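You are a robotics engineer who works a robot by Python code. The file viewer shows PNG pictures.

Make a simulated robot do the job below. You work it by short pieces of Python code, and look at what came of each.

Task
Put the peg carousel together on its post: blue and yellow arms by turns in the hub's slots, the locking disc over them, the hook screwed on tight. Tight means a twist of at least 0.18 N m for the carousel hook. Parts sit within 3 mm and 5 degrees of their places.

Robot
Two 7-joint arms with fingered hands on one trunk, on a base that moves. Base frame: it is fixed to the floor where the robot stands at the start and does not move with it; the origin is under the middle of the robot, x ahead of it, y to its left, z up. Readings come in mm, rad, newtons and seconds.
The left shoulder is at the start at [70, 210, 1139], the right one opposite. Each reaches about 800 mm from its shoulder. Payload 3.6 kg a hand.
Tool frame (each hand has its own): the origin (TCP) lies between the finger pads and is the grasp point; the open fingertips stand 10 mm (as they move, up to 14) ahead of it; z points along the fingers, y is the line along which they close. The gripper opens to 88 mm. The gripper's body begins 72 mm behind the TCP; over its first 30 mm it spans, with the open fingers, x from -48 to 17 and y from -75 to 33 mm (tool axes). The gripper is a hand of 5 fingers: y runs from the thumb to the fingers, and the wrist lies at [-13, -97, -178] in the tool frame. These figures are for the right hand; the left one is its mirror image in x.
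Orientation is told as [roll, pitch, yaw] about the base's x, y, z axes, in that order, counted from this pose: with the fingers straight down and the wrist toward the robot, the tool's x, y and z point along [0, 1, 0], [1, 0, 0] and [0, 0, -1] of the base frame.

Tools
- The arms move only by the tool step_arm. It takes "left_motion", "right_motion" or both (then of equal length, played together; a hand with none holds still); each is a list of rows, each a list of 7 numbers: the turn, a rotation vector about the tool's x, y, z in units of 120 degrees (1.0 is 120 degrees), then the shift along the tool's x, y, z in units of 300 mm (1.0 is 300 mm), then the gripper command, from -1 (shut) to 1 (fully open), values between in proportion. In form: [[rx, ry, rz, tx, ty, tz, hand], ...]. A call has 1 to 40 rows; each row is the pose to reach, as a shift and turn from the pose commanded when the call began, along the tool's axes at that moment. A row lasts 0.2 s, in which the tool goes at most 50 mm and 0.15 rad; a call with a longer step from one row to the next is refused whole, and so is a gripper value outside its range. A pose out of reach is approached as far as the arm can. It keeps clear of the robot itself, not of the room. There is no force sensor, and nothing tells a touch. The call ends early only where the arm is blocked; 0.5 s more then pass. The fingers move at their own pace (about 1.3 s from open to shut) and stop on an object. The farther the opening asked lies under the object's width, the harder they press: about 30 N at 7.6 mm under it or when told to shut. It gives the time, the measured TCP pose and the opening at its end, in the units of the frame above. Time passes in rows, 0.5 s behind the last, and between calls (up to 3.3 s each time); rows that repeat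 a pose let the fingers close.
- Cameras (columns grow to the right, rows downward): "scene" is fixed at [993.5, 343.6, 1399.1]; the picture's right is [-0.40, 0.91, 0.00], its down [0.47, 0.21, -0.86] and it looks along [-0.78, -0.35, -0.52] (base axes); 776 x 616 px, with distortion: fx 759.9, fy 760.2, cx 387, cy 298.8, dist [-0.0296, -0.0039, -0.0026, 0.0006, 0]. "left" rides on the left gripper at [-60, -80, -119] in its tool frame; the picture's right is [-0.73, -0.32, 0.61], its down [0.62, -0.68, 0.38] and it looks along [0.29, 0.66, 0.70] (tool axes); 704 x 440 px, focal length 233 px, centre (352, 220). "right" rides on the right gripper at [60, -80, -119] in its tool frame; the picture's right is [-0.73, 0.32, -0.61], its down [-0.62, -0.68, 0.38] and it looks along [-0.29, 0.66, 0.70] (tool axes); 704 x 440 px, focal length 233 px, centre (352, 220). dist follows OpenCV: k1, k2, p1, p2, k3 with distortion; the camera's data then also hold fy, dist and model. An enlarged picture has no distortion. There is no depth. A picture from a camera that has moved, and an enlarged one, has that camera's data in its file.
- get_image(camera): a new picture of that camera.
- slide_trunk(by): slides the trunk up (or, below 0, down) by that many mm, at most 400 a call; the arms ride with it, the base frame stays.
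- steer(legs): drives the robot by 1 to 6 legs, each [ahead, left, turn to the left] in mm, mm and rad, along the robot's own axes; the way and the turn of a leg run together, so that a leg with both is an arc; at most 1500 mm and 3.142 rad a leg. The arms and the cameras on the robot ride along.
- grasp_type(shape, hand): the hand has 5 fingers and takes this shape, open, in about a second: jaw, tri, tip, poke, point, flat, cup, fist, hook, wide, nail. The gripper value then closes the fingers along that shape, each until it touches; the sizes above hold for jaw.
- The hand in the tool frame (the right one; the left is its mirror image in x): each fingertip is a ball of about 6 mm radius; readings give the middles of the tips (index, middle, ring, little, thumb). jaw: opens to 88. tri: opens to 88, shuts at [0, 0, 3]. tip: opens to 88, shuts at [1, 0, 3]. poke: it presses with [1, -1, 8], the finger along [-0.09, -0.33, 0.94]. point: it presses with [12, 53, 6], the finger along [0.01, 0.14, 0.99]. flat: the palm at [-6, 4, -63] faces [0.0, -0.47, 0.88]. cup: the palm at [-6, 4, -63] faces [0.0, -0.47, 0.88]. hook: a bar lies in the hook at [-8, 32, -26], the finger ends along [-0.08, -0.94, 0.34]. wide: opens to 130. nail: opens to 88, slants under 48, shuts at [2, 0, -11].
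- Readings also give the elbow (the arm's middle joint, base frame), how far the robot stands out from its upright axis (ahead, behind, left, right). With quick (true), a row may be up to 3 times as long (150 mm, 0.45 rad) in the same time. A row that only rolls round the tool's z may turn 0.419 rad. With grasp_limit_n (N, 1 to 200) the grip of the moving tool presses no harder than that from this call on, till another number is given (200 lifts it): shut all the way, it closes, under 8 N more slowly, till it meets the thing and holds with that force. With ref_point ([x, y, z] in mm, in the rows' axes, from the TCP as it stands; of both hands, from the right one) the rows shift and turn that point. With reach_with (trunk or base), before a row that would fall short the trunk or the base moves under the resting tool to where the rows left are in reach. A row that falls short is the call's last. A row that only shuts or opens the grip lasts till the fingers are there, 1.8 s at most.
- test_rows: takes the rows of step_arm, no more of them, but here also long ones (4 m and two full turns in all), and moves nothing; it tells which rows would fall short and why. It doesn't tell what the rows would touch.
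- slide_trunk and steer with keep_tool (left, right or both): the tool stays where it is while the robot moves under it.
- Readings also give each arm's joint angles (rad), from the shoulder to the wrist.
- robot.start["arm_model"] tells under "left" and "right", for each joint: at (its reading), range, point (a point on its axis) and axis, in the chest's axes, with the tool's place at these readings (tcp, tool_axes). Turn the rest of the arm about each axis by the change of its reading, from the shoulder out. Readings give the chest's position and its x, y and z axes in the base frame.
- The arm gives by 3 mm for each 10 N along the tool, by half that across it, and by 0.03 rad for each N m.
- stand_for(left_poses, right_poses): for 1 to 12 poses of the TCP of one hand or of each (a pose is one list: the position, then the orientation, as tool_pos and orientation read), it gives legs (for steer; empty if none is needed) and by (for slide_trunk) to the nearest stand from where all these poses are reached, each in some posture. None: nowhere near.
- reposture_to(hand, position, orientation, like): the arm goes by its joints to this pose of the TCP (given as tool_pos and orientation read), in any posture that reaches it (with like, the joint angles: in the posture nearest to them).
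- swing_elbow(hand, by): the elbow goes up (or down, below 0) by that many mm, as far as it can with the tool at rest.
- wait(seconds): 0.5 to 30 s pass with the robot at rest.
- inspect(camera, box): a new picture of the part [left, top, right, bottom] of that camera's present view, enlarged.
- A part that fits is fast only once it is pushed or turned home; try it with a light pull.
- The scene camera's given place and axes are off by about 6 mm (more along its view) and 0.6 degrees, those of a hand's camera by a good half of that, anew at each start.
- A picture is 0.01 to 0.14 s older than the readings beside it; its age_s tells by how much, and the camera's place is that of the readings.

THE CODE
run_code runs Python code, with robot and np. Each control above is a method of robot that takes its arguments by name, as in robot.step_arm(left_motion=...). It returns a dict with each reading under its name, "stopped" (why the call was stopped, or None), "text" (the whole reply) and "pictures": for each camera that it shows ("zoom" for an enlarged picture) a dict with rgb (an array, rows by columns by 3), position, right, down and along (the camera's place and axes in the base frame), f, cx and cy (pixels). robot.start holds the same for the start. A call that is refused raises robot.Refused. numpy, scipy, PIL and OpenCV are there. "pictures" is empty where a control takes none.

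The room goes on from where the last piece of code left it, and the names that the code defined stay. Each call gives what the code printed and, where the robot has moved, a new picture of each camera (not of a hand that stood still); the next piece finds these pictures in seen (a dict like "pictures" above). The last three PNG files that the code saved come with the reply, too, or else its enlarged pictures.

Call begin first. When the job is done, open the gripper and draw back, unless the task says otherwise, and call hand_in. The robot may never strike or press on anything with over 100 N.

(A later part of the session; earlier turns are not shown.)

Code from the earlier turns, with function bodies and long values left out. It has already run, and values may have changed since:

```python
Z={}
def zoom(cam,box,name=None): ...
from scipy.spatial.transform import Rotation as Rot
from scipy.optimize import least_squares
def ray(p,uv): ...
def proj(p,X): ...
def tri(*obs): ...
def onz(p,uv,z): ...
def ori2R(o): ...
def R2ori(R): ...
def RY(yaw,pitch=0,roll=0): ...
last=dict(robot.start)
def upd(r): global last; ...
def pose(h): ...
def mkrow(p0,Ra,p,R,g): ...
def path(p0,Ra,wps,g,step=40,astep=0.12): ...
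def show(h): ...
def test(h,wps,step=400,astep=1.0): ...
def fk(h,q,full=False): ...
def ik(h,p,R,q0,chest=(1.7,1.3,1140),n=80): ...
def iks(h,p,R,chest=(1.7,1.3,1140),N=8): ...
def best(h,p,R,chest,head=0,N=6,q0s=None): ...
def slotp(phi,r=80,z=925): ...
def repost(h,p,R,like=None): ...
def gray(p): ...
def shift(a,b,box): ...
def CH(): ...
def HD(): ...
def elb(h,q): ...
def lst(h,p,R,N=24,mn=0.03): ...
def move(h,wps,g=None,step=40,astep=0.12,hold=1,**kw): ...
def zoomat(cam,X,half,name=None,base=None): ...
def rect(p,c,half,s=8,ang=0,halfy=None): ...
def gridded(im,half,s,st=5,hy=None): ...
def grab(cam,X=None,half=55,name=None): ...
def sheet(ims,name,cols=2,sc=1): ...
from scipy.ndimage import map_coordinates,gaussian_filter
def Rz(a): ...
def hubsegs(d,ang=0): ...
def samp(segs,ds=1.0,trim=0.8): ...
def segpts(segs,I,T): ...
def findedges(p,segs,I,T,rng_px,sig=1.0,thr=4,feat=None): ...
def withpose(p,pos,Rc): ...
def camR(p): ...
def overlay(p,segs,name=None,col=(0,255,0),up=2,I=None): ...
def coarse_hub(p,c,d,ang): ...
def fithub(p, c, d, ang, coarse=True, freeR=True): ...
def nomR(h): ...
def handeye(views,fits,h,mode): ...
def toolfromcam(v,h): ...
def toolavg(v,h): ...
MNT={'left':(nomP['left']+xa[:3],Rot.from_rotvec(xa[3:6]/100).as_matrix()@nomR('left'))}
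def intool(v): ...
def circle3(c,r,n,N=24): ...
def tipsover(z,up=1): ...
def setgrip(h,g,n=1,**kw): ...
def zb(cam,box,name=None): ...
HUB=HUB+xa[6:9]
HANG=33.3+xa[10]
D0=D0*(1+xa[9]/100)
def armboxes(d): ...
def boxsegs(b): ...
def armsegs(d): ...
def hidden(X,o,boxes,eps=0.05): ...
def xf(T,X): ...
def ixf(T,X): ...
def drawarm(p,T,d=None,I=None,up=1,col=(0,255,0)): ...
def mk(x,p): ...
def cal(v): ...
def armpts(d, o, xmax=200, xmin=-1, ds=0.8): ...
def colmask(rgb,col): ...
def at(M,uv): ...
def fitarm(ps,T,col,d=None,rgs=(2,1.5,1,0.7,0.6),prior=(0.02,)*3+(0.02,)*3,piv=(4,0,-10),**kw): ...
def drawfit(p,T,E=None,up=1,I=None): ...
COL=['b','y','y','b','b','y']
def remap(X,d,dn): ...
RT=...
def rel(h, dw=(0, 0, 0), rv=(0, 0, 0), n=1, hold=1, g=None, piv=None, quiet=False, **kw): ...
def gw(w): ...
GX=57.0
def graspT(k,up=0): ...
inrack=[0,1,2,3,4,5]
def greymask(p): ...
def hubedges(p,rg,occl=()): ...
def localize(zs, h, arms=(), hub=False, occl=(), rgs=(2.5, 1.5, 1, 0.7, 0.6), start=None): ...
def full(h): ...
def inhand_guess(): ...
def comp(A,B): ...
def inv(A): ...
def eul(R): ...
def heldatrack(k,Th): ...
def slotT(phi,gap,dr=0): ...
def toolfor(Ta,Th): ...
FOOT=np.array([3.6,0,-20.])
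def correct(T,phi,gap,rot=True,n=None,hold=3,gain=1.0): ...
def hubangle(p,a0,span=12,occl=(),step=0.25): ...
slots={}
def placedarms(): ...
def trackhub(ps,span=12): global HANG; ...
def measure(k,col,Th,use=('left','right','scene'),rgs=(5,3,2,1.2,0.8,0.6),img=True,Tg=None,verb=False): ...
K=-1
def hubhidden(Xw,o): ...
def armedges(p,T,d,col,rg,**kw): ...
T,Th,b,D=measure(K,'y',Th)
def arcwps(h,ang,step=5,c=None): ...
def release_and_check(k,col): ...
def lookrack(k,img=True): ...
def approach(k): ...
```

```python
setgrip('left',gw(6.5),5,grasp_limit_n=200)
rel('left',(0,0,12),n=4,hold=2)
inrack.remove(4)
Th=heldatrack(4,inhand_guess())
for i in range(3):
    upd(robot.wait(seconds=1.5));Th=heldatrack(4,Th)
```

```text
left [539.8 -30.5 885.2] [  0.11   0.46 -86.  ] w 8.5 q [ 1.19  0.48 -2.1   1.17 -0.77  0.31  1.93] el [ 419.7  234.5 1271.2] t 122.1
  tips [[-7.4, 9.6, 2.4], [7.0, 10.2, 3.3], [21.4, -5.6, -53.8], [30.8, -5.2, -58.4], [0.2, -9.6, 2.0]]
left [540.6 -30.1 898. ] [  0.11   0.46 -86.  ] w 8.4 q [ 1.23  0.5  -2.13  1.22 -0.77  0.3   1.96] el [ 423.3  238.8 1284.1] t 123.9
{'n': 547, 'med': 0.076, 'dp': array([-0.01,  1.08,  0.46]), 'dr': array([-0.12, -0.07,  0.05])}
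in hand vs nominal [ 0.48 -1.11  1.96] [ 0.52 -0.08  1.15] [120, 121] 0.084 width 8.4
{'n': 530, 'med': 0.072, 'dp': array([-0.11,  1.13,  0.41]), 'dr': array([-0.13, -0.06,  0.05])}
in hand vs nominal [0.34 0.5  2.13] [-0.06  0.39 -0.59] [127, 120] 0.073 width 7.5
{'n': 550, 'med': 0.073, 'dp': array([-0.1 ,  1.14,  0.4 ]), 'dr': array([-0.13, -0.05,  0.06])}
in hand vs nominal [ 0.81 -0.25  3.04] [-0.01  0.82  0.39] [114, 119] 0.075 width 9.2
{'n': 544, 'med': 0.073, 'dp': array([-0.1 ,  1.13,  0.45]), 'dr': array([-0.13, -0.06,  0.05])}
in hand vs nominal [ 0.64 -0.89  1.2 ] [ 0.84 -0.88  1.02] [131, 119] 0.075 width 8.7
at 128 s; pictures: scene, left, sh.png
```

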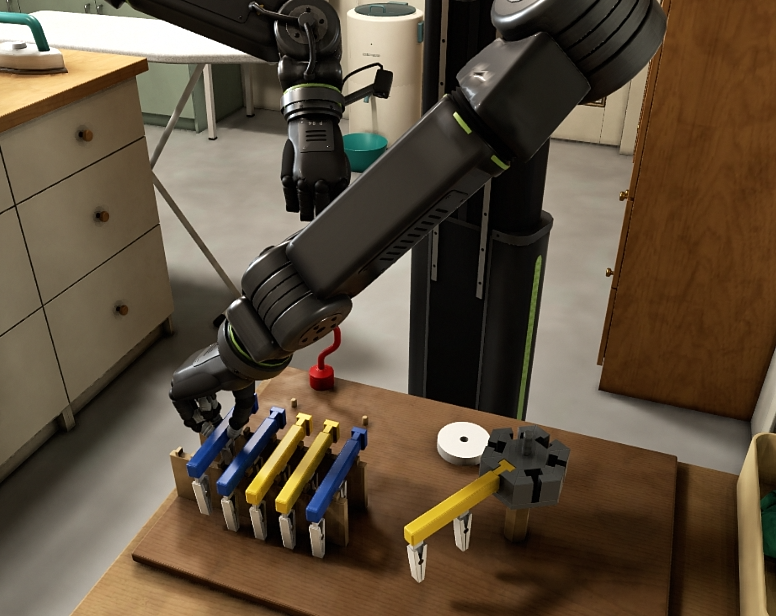

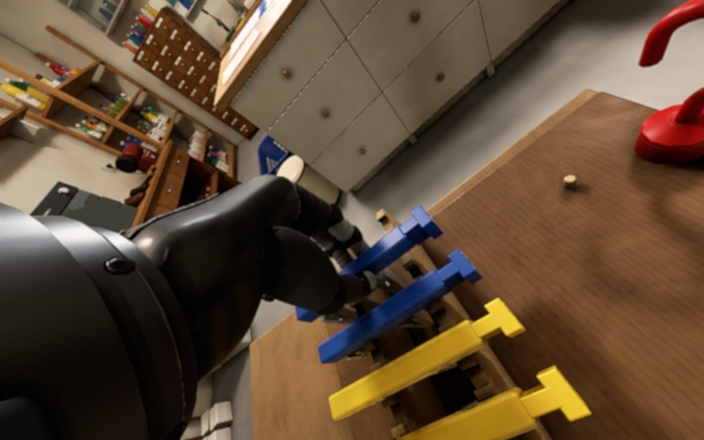

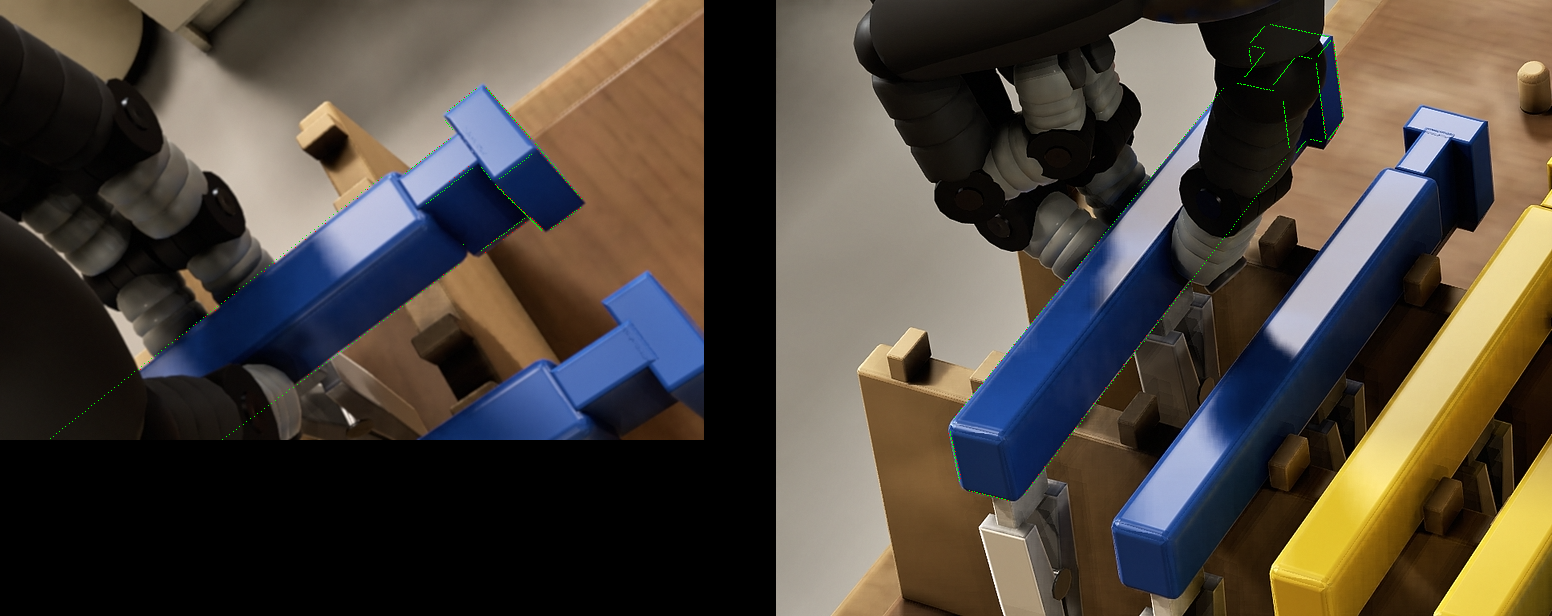

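```python
def quick_inhand(col,Th):
    z=zb('left',[340,185,470,290]);q=intool(z)
    T,info=fitarm([q],Th,col,rgs=(4,2.5,1.5,0.8),prior=(.02,.02,.02,.3,.02,.02),piv=(57,0,-7));D=comp(inv(inhand_guess()),T);return T,D
for lim in (10,20):
    setgrip('left',-1,3,grasp_limit_n=lim)
    for i in range(7):
        upd(robot.wait(seconds=0.7));T_,D=quick_inhand('b',Th);print(lim,D[0],eul(D[1]),last['left_gripper_width'])
Th=heldatrack(4,Th)
```

```text
left [540.6 -30.2 898. ] [  0.11   0.46 -86.  ] w 8.7 q [ 1.23  0.5  -2.13  1.22 -0.77  0.3   1.96] el [ 423.3  238.8 1284.1] t 129.2
  tips [[-7.4, 9.6, 2.7], [7.9, 10.4, 2.5], [21.1, -4.5, -54.3], [30.8, -5.2, -58.4], [0.8, -10.5, 2.2]]
10 [ 0.82 -4.05 -3.24] [ 3.95 -1.    1.12] 8.7
10 [ 1.38 -2.94 -2.8 ] [ 5.52  0.32 -0.6 ] 8.4
10 [ 1.39 -2.9  -2.7 ] [ 5.51  0.22 -0.49] 8.4
10 [ 1.39 -2.94 -2.79] [ 5.45  0.12 -0.45] 8.4
10 [ 1.55 -4.17 -4.39] [ 7.67  0.07 -0.45] 8.4
10 [ 1.4  -3.15 -3.05] [ 5.82  0.09 -0.44] 8.4
10 [ 1.37 -2.93 -2.71] [ 5.34  0.42 -0.57] 8.0
left [540.6 -30.2 897.9] [  0.11   0.46 -86.  ] w 7.2 q [ 1.23  0.5  -2.13  1.22 -0.77  0.3   1.96] el [ 423.3  238.8 1284.1] t 134.9
  tips [[-5.0, 9.6, 3.1], [5.5, 9.7, 3.1], [21.1, -4.5, -54.3], [30.8, -5.2, -58.4], [-1.5, -10.4, 1.7]]
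20 [ 1.1  -6.46 -2.58] [3.91 0.35 3.16] 7.3
20 [ 1.11 -6.35 -2.36] [3.67 0.41 3.2 ] 7.3
20 [ 1.11 -6.33 -2.37] [3.54 0.39 3.19] 7.3
20 [ 0.97 -4.74 -2.85] [ 3.75 -0.43  1.83] 6.9
20 [ 0.96 -4.83 -2.98] [ 3.88 -0.53  1.88] 6.9
20 [ 0.95 -4.71 -2.81] [ 3.68 -0.52  1.91] 6.9
20 [ 0.96 -4.76 -2.87] [ 3.76 -0.51  1.88] 6.9
{'n': 529, 'med': 0.072, 'dp': array([-0.1 ,  1.14,  0.41]), 'dr': array([-0.12, -0.06,  0.05])}
in hand vs nominal [ 0.78 -1.43  1.78] [ 0.36 -0.27  1.72] [131, 119] 0.08 width 6.9
at 140 s; pictures: scene, sh.png
```

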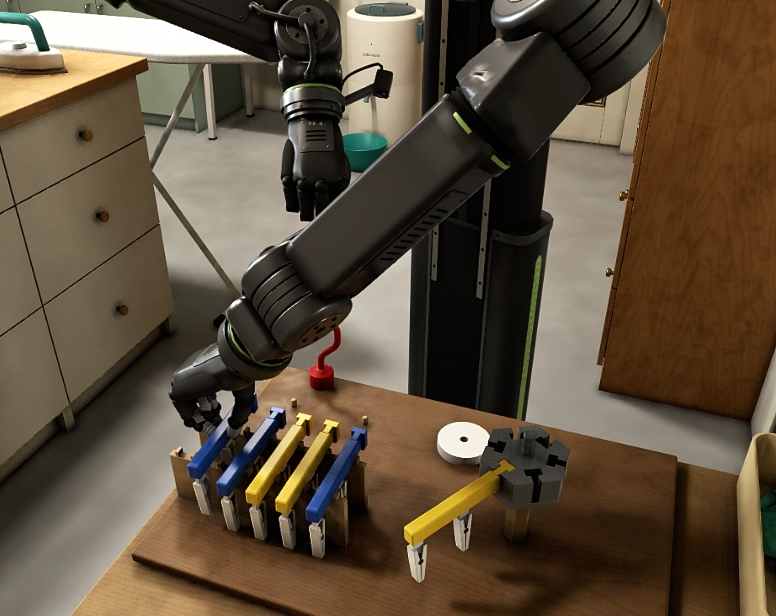

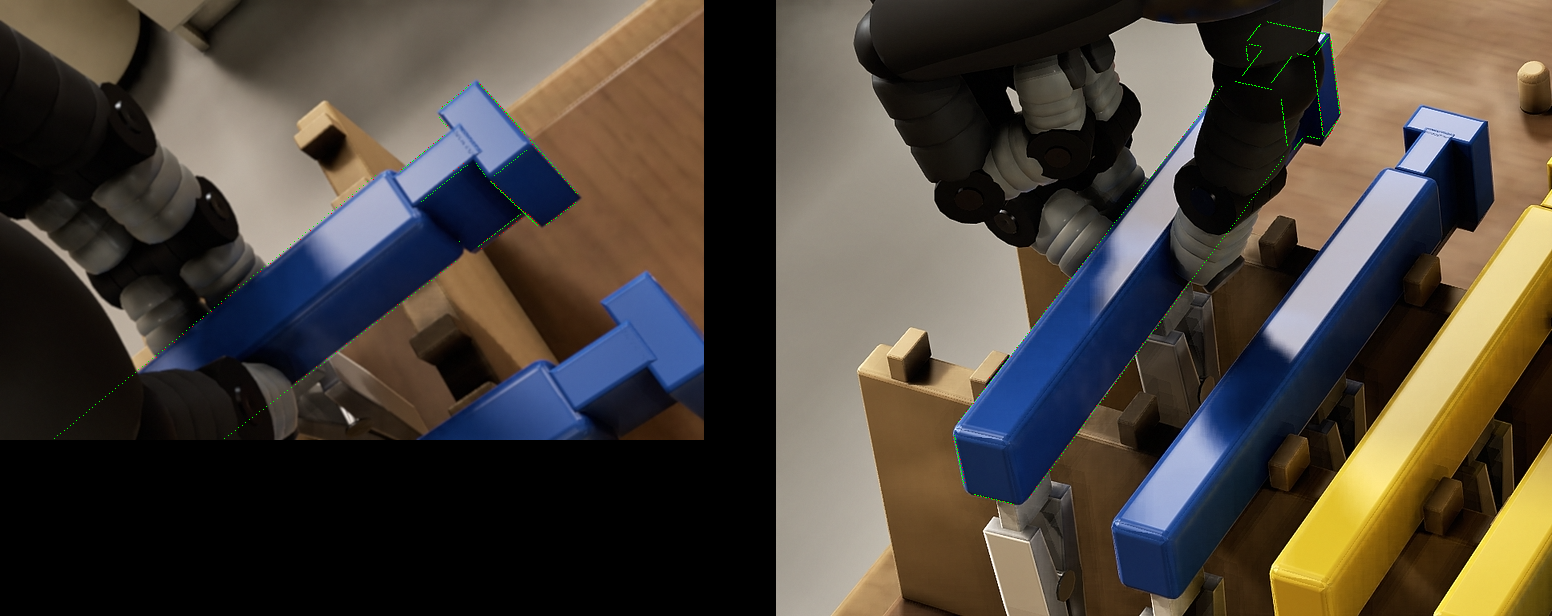

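```python
def carry(k,Th,via=()):
    p,R=pose('left')
    rel('left',(0,0,1010-p[2]),n=9,hold=0,quiet=True)
    phi=HANG+60*k;P,R=toolfor(slotT(phi,72,12),Th)
    wps=list(via)+[(P,R)]
    r=test('left',wps+[toolfor(slotT(phi,-20),Th)],40,0.12);print(r['text'].split('\n')[0]);assert 'every row' in r['text']
    for w in wps: move('left',[w],step=25,astep=0.09,hold=0)
    move('left',[toolfor(slotT(phi,18),Th)],step=12,astep=0.06,hold=4)
def align(k,col,Th,use=('left','right','scene')):
    T,Th,b,D=measure(k,col,Th,use,img=False);assert np.abs(b[:2]).max()<7 and b[2]>10
    for it in range(4):
        correct(T,HANG+60*k,7,hold=4,gain=1 if it==0 else 0.8,rot=(it==0 or np.abs(eul(D[1])).max()>1))
        T,Th,b,D=measure(k,col,Th,use)
        if np.abs(b[:2]).max()<0.55 and np.abs(eul(D[1])).max()<1.3: break
    return T,Th,b,D
setgrip('left',-1,3,grasp_limit_n=10)
K=0
carry(K,Th)
T,Th,b,D=align(K,'b',Th)
```

```text
left [540.5 -30.2 897.9] [  0.11   0.46 -86.  ] w 7.8 q [ 1.23  0.5  -2.13  1.22 -0.77  0.3   1.96] el [ 423.3  238.8 1284.1] t 141.0
  tips [[-7.0, 8.8, 3.1], [6.6, 9.9, 2.8], [21.1, -4.5, -54.3], [30.8, -5.2, -58.4], [1.1, -9.8, 2.3]]
every row is in reach
left [ 555.4  297.6 1005.7] [ -0.92  -0.57 -60.62] w 7.4 q [ 1.46  1.4  -2.11  1.53 -0.73  0.54  1.84] el [ 293.8  454.4 1361.3] t 146.6
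  off by [-0.89 -0.99  1.97] 
left [544. 290. 954.] [  0.06  -0.17 -60.56] w 8.2 q [ 1.26  1.32 -2.06  1.47 -0.55  0.42  1.64] el [ 305.8  439.9 1339.9] t 148.5
   [(34.23, 1.5), (30.98, 2.3), (31.23, 2.0)] {'n': 330, 'med': 0.094, 'dp': array([-1.06,  0.03, -0.94]), 'dr': array([-0.02, -0.09, -0.26])} {'n': 345, 'med': 0.122, 'dp': array([-1.04, -0.3 ,  0.8 ]), 'dr': array([-0.03, -0.07, -0.05])}
 hub 31.08 foot(rad,tan,gap) [-0.81  1.05 16.93] rpy [ 2.57  1.55 -0.54] [131, 175, 50] 0.081 | in hand [ 1.16 -1.79  2.17] [2.82 1.63 1.38] w 8.2
 hub 31.45 foot(rad,tan,gap) [0.79 1.04 7.64] rpy [-0.29 -0.05 -1.84] [141, 184, 58] 0.049 | in hand [ 1.48 -0.36  2.35] [ 2.43  1.78 -0.22] w 8.2
 hub 31.38 foot(rad,tan,gap) [ 0.41 -0.41  6.51] rpy [-0.13  0.02  0.22] [139, 182, 61] 0.066 | in hand [ 1.48 -0.38  2.34] [ 2.59  1.78 -0.14] w 8.2
at 151 s; pictures: scene, left, sh.png
```

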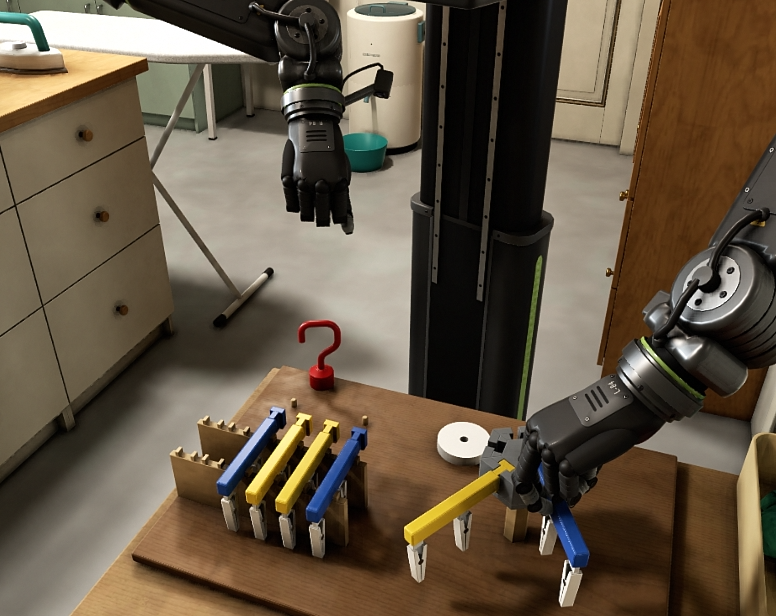

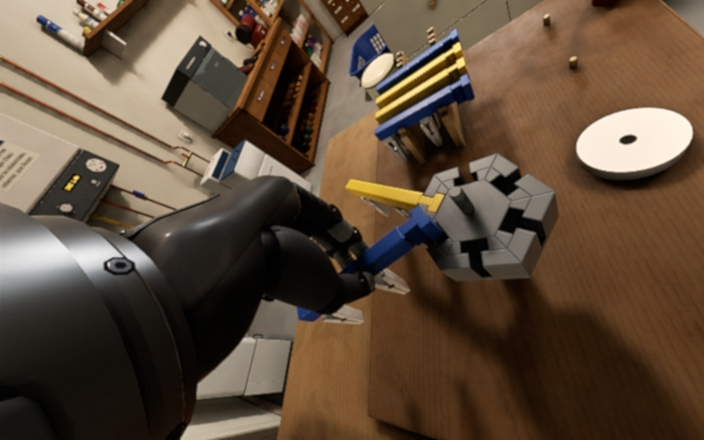

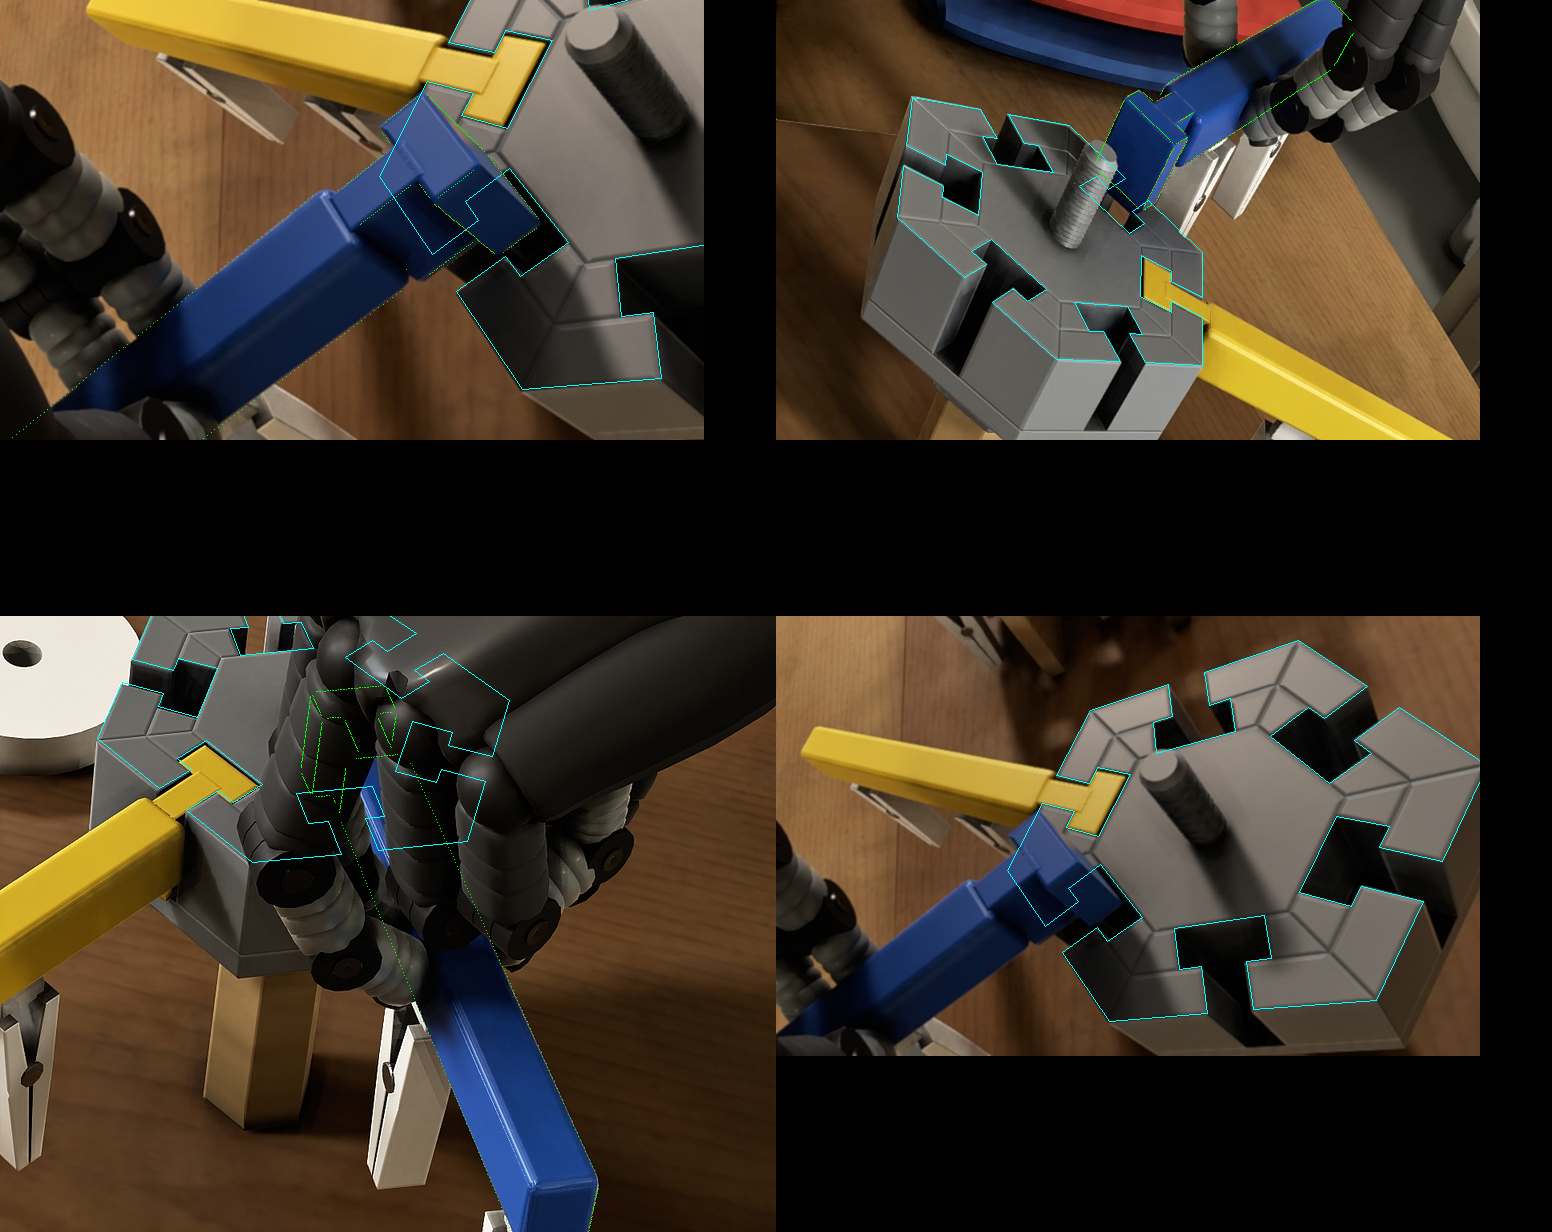

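```python
def hubangle(p,a0,span=12,step=0.25):
    g=gaussian_filter(p['rgb'].astype(float).min(2),1.5);gx=np.gradient(g,axis=1);gy=np.gradient(g,axis=0);H,W=g.shape
    pxmm=p['f']/((HUB-p['position'])@p['along']);m=0 if p['cam']=='scene' else int(2.5*pxmm)
    def score(a,sh):
        segs=hubsegs(D0,a)+HUB;I,T=samp(segs);X=segpts(segs,I,T);uv=proj(p,X)
        d=proj(p,segs[I,1])-proj(p,segs[I,0]);d/=np.linalg.norm(d,axis=1)[:,None]
        Q=uv[None]+sh[:,None];u=np.clip(Q[...,0].astype(int),0,W-1);v=np.clip(Q[...,1].astype(int),0,H-1)
        return np.minimum(np.abs(-d[:,1]*gx[v,u]+d[:,0]*gy[v,u]),8).mean(1)
    sh=np.array([(i,j) for i in range(-m,m+1,2) for j in range(-m,m+1,2)],float)
    As=a0+np.arange(-span,span+.01,1.0);Sx=np.array([score(a,sh) for a in As]);i,j=np.unravel_index(Sx.argmax(),Sx.shape)
    sh2=sh[j]+(np.array([(i_,j_) for i_ in np.arange(-2,2.1,.5) for j_ in np.arange(-2,2.1,.5)]) if m else np.zeros((1,2)))
    A2=As[i]+np.arange(-1.5,1.51,step);s2=np.array([score(a,sh2).max() for a in A2]);c=np.polyfit(A2-As[i],s2,2)
    a=As[i]-c[1]/2/c[0] if c[0]<0 and abs(c[1]/2/c[0])<1.5 else A2[s2.argmax()]
    return a,s2.max()/np.median(Sx)
def insert(k,col,T,Th,use=('left','right','scene')):
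    for gap in (-3,-11,-20.3):
        correct(T,HANG+60*k,gap,n=5,rot=False,gain=0.7 if gap>-5 else 0.4)
        T,Th,b,D=measure(k,col,Th,use)
        if abs(b[2]-gap)>1.6 or np.abs(eul(D[1])).max()>2.6: print('NOT sliding as planned');break
    return T,Th,b,D
T,Th,b,D=insert(K,'b',T,Th)
```

```text
hub 32.29 foot(rad,tan,gap) [-0.86 -0.12  0.18] rpy [-0.92  3.45 -0.55] [128, 183, 52] 0.112 | in hand [ 1.63 -0.71  5.28] [1.83 5.05 0.08] w 8.0
NOT sliding as planned
at 153 s; pictures: scene, left, sh.png
```

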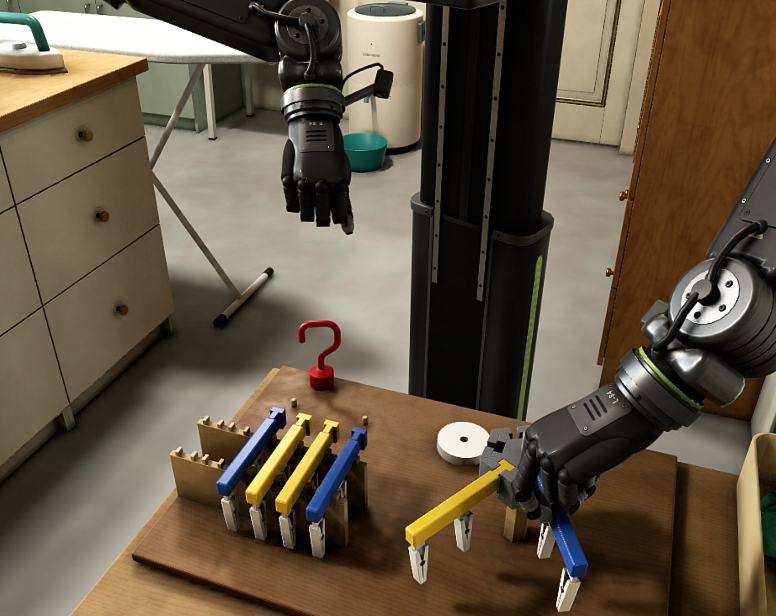

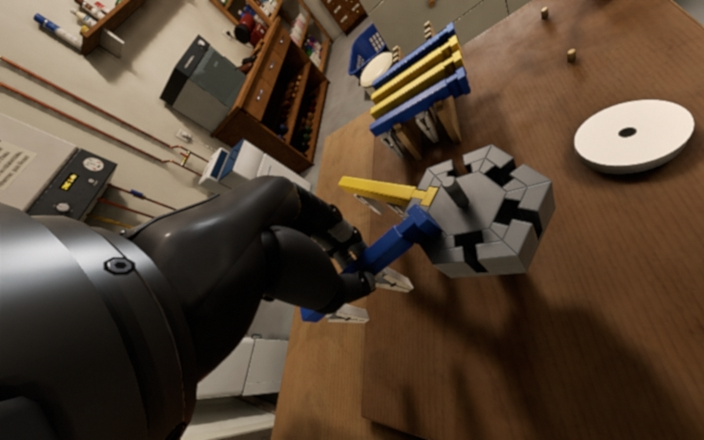

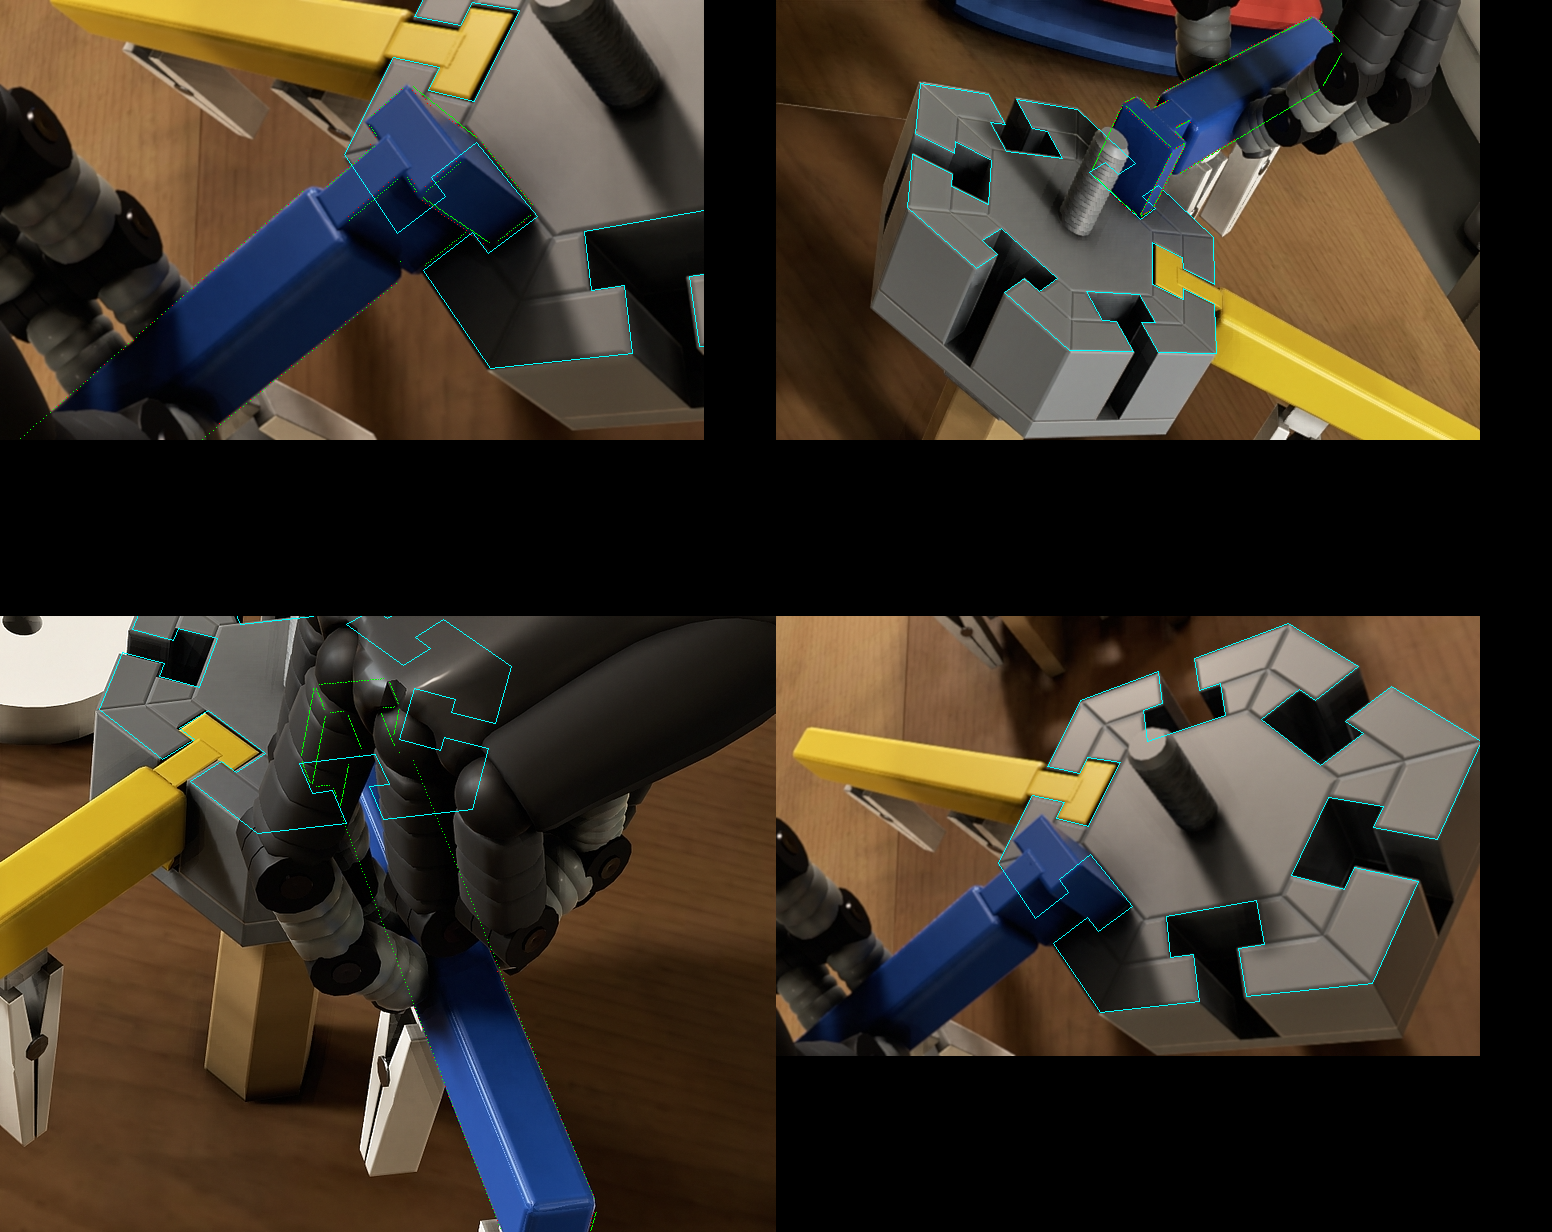

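```python
def radial(k,dr,dt=0,dz=0,n=3,hold=3): rel('left',Rz(HANG+60*k)@[dr,dt,dz],n=n,hold=hold,quiet=True)
radial(K,0.9)
T,Th,b,D=measure(K,'b',Th)
```

```text
[(32.94, 2.9), (31.9, 2.7), (34.17, 1.6)] {'n': 279, 'med': 0.123, 'dp': array([-1.15,  1.  , -0.5 ]), 'dr': array([-0.08, -0.1 , -0.1 ])} {'n': 316, 'med': 0.133, 'dp': array([-0.2 ,  0.78,  0.84]), 'dr': array([-0.25, -0.11,  0.12])}
 hub 32.48 foot(rad,tan,gap) [ 0.1   0.15 -3.05] rpy [-0.64  0.18 -0.73] [108, 129, 50] 0.082 | in hand [ 1.36 -1.17  1.46] [ 2.09  1.87 -0.01] w 8.0
at 154 s; pictures: scene, sh.png
```

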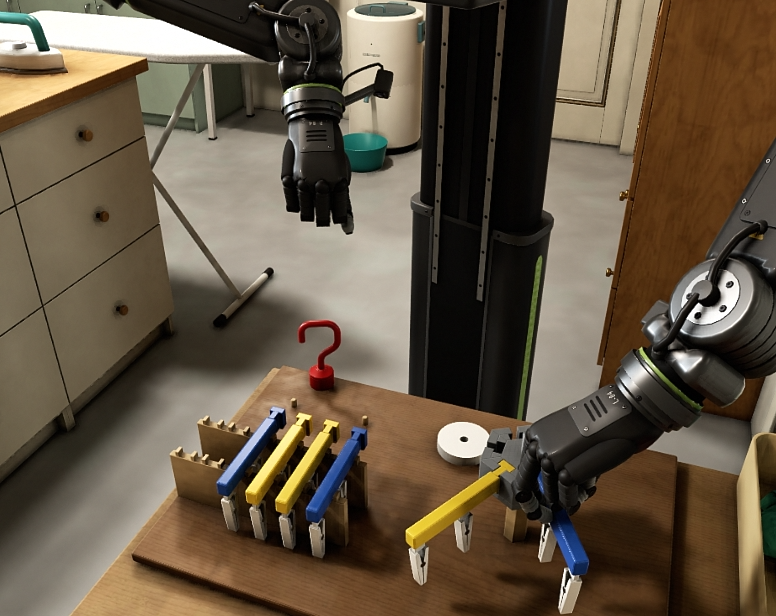

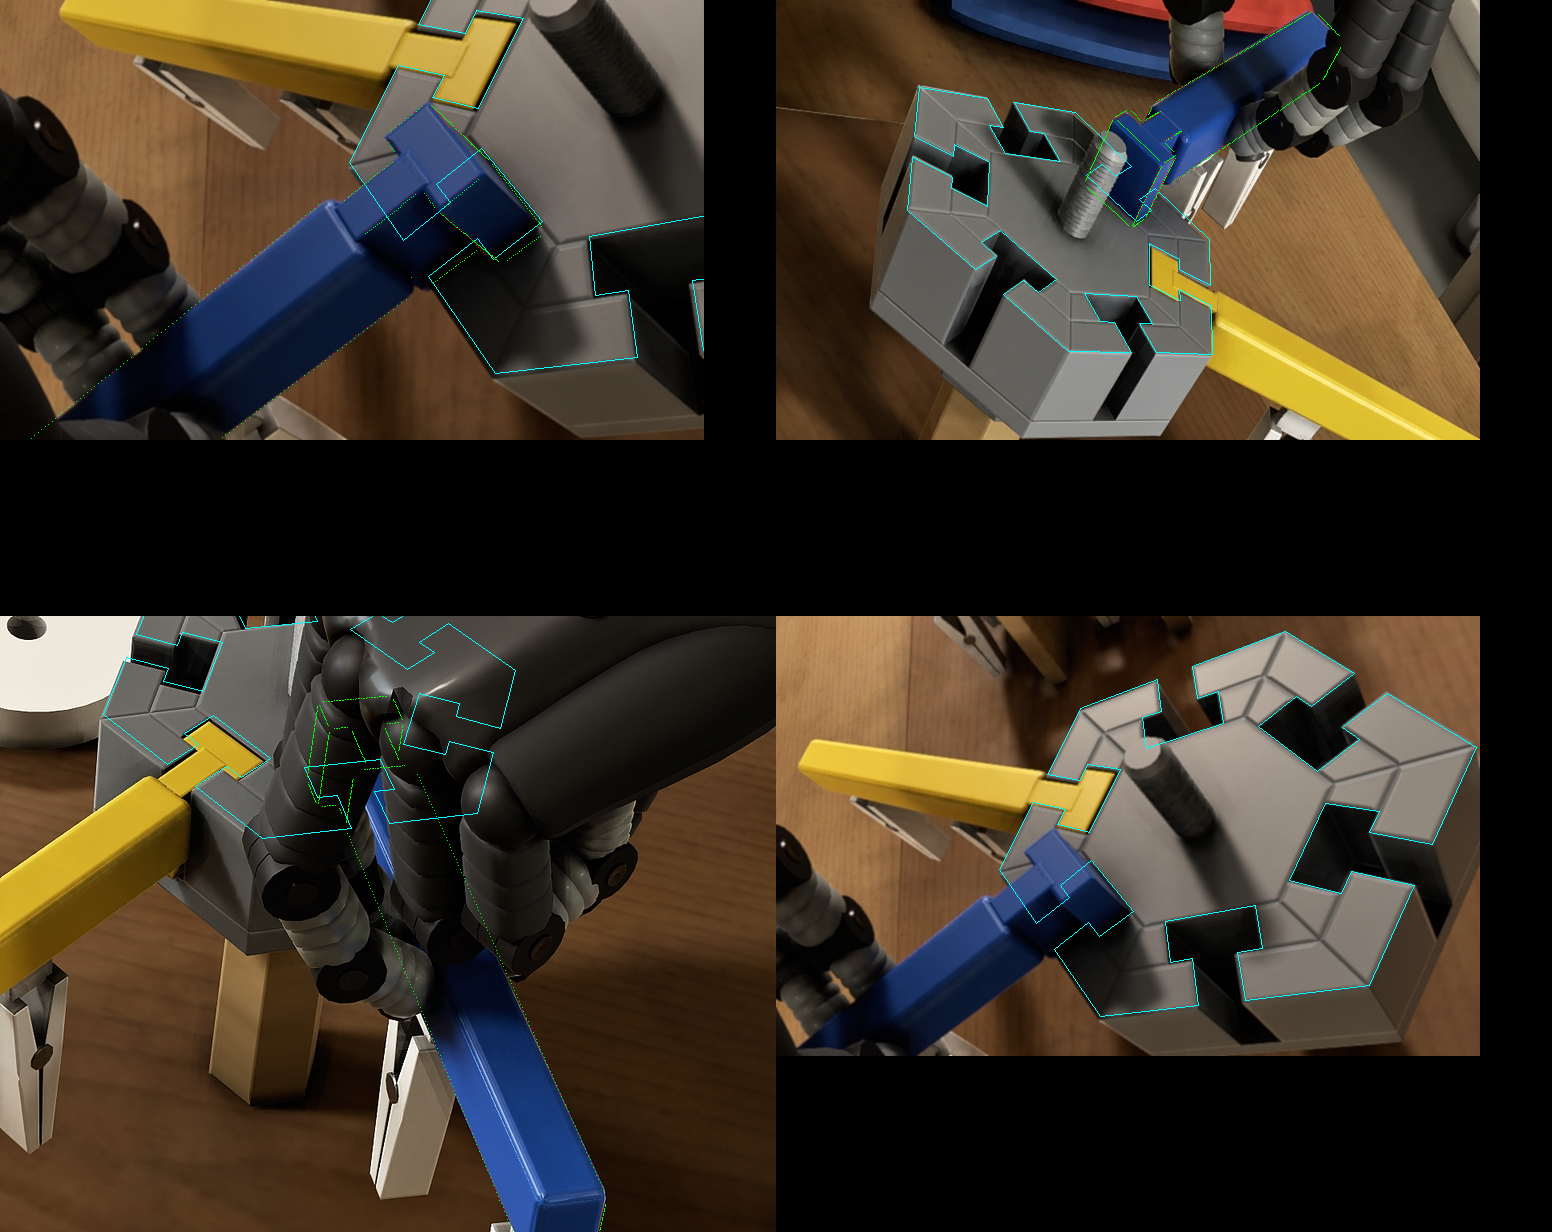

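```python
def fithub6(ps,occl=(),rgs=(2.5,1.5,1,0.7),pri=0.02):
    # 6-dof hub pose with the cameras held where given; returns the move of the hub (about HUB)
    dp=np.zeros(3);dR=np.eye(3)
    for rg in rgs:
        data=[]
        for p in ps:
            q=withpose(p,HUB+dR.T@(p['position']-HUB-dp),dR.T@camR(p));X,m,n,ok,w=hubedges(q,rg,occl);data.append((p,X[ok],m[ok],n[ok],w[ok]))
        def res(x):
            R=Rot.from_rotvec(x[3:]/100).as_matrix()@dR
            return np.r_[np.concatenate([((proj(p,HUB+dp+x[:3]+(X-HUB)@R.T)-m)*n).sum(1)*w for p,X,m,n,w in data]),x*pri]
        r=least_squares(res,np.zeros(6),loss='cauchy',f_scale=max(.12,rg/5));dp=dp+r.x[:3];dR=Rot.from_rotvec(r.x[3:]/100).as_matrix()@dR
    return dp,np.degrees(Rot.from_matrix(dR).as_rotvec()),np.median(np.abs(r.fun)),[len(d[1]) for d in data]
oc=[T]+[a[0] for a in placedarms()]
zs_=cal(zoomat('scene',HUB+[0,0,-25],60));zr=cal(zoomat('right',HUB+[0,0,-10],50));zl=cal(zoomat('left',HUB,45))
for ps in ([zs_],[zr],[zl],[zs_,zr,zl]): print(fithub6(ps,oc))
sheet([overlay(p,hubsegs(D0,HANG)+HUB,up=1) for p in (zs_,zr)]+[overlay(cal(Z['hub0']),hubsegs(D0,33.63)+HUB,up=1)],'sh.png')
```

```text
(array([ 2.54, -0.18,  1.6 ]), array([0.43, 1.36, 0.04]), np.float64(0.054713168549730615), [160])
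(array([ 0.79, -0.12, -0.42]), array([0.73, 1.08, 0.17]), np.float64(0.09929003651013306), [323])
(array([ 1.11, -0.28,  1.74]), array([0.84, 0.99, 0.27]), np.float64(0.05200090314648362), [298])
(array([ 1.28, -1.07,  0.54]), array([0.47, 0.71, 0.13]), np.float64(0.1547902782181364), [164, 146, 294])
at 154 s; pictures: sh.png
```

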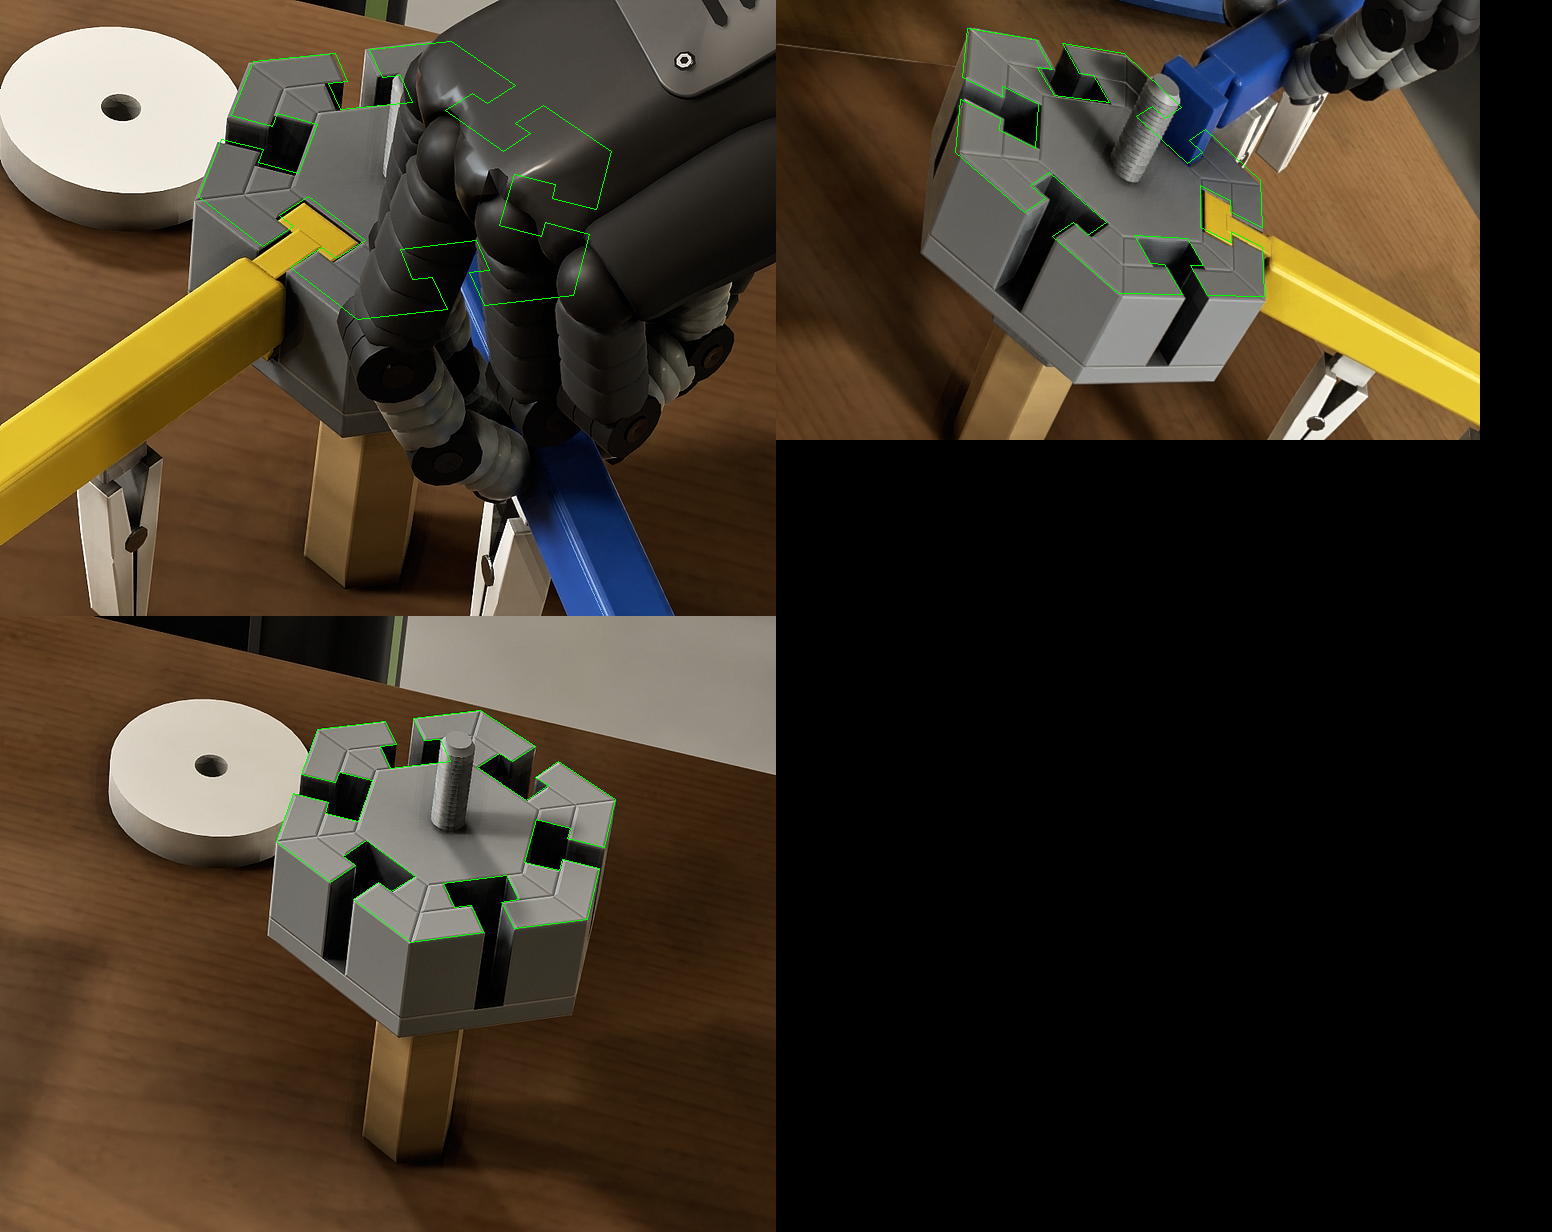

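```python
HX=[np.array([0.9,-0.5,0.]),Rot.from_rotvec(np.radians([0.7,1.1,0])).as_matrix()]  # hub's move from its first place
def tohub(p,H=None):
    dp,dR=H or HX;return withpose(p,HUB+dR.T@(p['position']-HUB-dp),dR.T@camR(p))
def hub2w(T): return (HUB+HX[0]+HX[1]@(T[0]-HUB),HX[1]@T[1])
def w2hub(T): return (HUB+HX[1].T@(T[0]-HUB-HX[0]),HX[1].T@T[1])
def jointhub(zs,occl,rgs=(2.5,2,1.3,0.9,0.6)):
    global HX,HANG
    hands=[z['cam'] for z in zs if z['cam']!='scene'];P0={z['cam']:toolavg(z,z['cam']) for z in zs if z['cam']!='scene'};P=dict(P0)
    for z in zs: greymask(z)
    def cams(H,P): return [tohub(cal(z) if z['cam']=='scene' else withpose(z,xf(P[z['cam']],MNT[z['cam']][0]),P[z['cam']][1]@MNT[z['cam']][1]),H) for z in zs]
    a=[hubangle(q,HANG,6) for q in cams(HX,P) if q['cam']!='scene'];w=np.array([max(x[1]-1.2,1e-3)**2 for x in a]);HANG=float(np.array([x[0] for x in a])@w/w.sum())
    for rg in rgs:
        data=[]
        for q in cams(HX,P):
            X,m,n,ok,w=hubedges(q,rg,occl);data.append((X[ok],m[ok],n[ok],w[ok]))
        def un(x):
            return [HX[0]+x[:3],Rot.from_rotvec(x[3:6]/100).as_matrix()@HX[1]],{h:(P[h][0]+x[6+6*i:9+6*i],Rot.from_rotvec(x[9+6*i:12+6*i]/100).as_matrix()@P[h][1]) for i,h in enumerate(hands)}
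        def res(x):
            H,Pn=un(x);e=np.concatenate([((proj(q,X)-m)*n).sum(1)*w for q,(X,m,n,w) in zip(cams(H,Pn),data)]);s=max(.12,rg/5)
            pr=[np.r_[(Pn[h][0]-P0[h][0])*0.25,Rot.from_matrix(Pn[h][1]@P0[h][1].T).as_rotvec()*120] for h in hands]
            return np.r_[np.sign(e)*s*np.sqrt(np.log1p((e/s)**2)),np.concatenate(pr),H[0]*[.1,.1,.8]]
        r=least_squares(res,np.zeros(6+6*len(hands)));HX,P=un(r.x)
    yz=np.degrees(Rot.from_matrix(HX[1]).as_rotvec()[2]);HANG+=yz;HX[1]=HX[1]@Rz(-yz)
    return P,dict(n=[len(d[0]) for d in data],med=round(float(np.median(np.abs(r.fun))),3),dp={h:P[h][0]-P0[h][0] for h in hands})
def posed(z,P): 
    h=z['cam'];return tohub(cal(z) if h=='scene' else withpose(z,xf(P[h],MNT[h][0]),P[h][1]@MNT[h][1]))
def measure(k,col,Th,use=('left','right','scene'),rgs=(5,3,2,1.2,0.8,0.6),img=True,Tg=None,verb=False):
    h='left';f=full(h)
    Tg0=Tg or w2hub(comp(pose(h),Th));tx=xf(Tg0,np.array([10,0,-15.]))
    zs=[zoomat(h,(tx+HUB)/2,42,base=f)];zc_=[zoomat(h,xf(Tg0,np.array([22,0,-10.])),30,base=f)]
    if 'right' in use: zs.append(zoomat('right',(tx+HUB)/2,40));zc_.append(zs[-1])
    if 'scene' in use: zs.append(zoomat('scene',xf(Tg0,np.array([30,0,-15.])),55));zc_.append(zs[-1])
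    P,ih=jointhub(zs,[Tg0]+[a[0] for a in placedarms()]);phi=HANG+60*k;Tt=w2hub(P[h])
    ps=[posed(z,P) for z in zc_]
    T,info=fitarm(ps,Tg or comp(Tt,Th),col,rgs=rgs)
    D=comp(inv(slotT(phi,0)),T);b=xf(D,FOOT)-FOOT
    Th2=comp(inv(Tt),T);Dh=comp(inv(inhand_guess()),Th2)
    if verb or ih['med']>0.1: print('  ',ih)
    print(' hub %.2f'%HANG,HX[0],eul(HX[1])[:2],'foot(rad,tan,gap)',b,'rpy',eul(D[1]),info['n'],info['med'],'| hand',Dh[0],eul(Dh[1]),'w',last['left_gripper_width'])
    if img:
        ims=[]
        for p,E in zip(ps,info['Es']):
            I=overlay(p,hubsegs(D0,HANG)+HUB,up=1,col=(0,255,255));ims.append(drawfit(p,T,E,I=I))
        ims.append(overlay(posed(zs[0],P),hubsegs(D0,HANG)+HUB,up=1,col=(0,255,255)))
        sheet(ims,'sh.png')
    return T,Th2,b,D
def correct(T,phi,gap,rot=True,n=None,hold=3,gain=1.0,dr=0):
    Tt=slotT(phi,gap,dr);f0=xf(T,FOOT);dw=xf(Tt,FOOT)-f0;dw[:2]*=gain
    rv=np.degrees(Rot.from_matrix(Tt[1]@T[1].T).as_rotvec()) if rot else np.zeros(3)
    n=n or max(1,int(np.ceil(max(np.linalg.norm(dw)/4,np.linalg.norm(rv)/2))))
    rel('left',HX[1]@dw,HX[1]@rv,n=n,hold=hold,piv=xf(hub2w(T),FOOT),quiet=True)
def slide(k,col,T,Th,use=('left','right','scene'),gaps=(-10,-20.3)):
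    for gap in gaps:
        D=comp(inv(slotT(HANG+60*k,0)),T)
        correct(T,HANG+60*k,gap,n=5,rot=np.abs(eul(D[1])).max()>1,gain=0.4)
        T,Th,b,D=measure(k,col,Th,use)
        if abs(b[2]-gap)>1.6 or np.abs(eul(D[1])).max()>2.6: print('NOT sliding as planned');break
    return T,Th,b,D
T,Th,b,D=measure(K,'b',Th,verb=True,img=False)
T,Th,b,D=slide(K,'b',T,Th)
```

```text
{'n': [291, 323, 111], 'med': 0.066, 'dp': {'left': array([-0.28, -0.4 , -1.58]), 'right': array([-0.01, -0.26,  0.48])}}
 hub 32.64 [ 0.79 -0.52  0.22] [0.7  1.13] foot(rad,tan,gap) [-0.21 -0.25 -3.3 ] rpy [-1.93 -0.9  -0.32] [107, 158, 48] 0.069 | hand [ 1.23 -0.65  2.19] [1.88 1.27 0.49] w 8.0
 hub 33.44 [ 1.53 -0.63  0.11] [0.79 1.65] foot(rad,tan,gap) [ 0.5  -0.07 -8.54] rpy [ 0.17  0.93 -0.82] [97, 99, 41] 0.118 | hand [ 1.38 -1.01  2.46] [2.23 2.39 0.46] w 8.0
 hub 33.52 [ 1.4  -0.68  0.  ] [0.83 1.48] foot(rad,tan,gap) [  0.24   3.63 -19.3 ] rpy [13.92  0.92 -0.97] [25, 67, 22] 0.127 | hand [ 1.26 -1.84  2.8 ] [15.94  2.27  0.4 ] w 8.0
NOT sliding as planned
at 158 s; pictures: scene, left, sh.png
```

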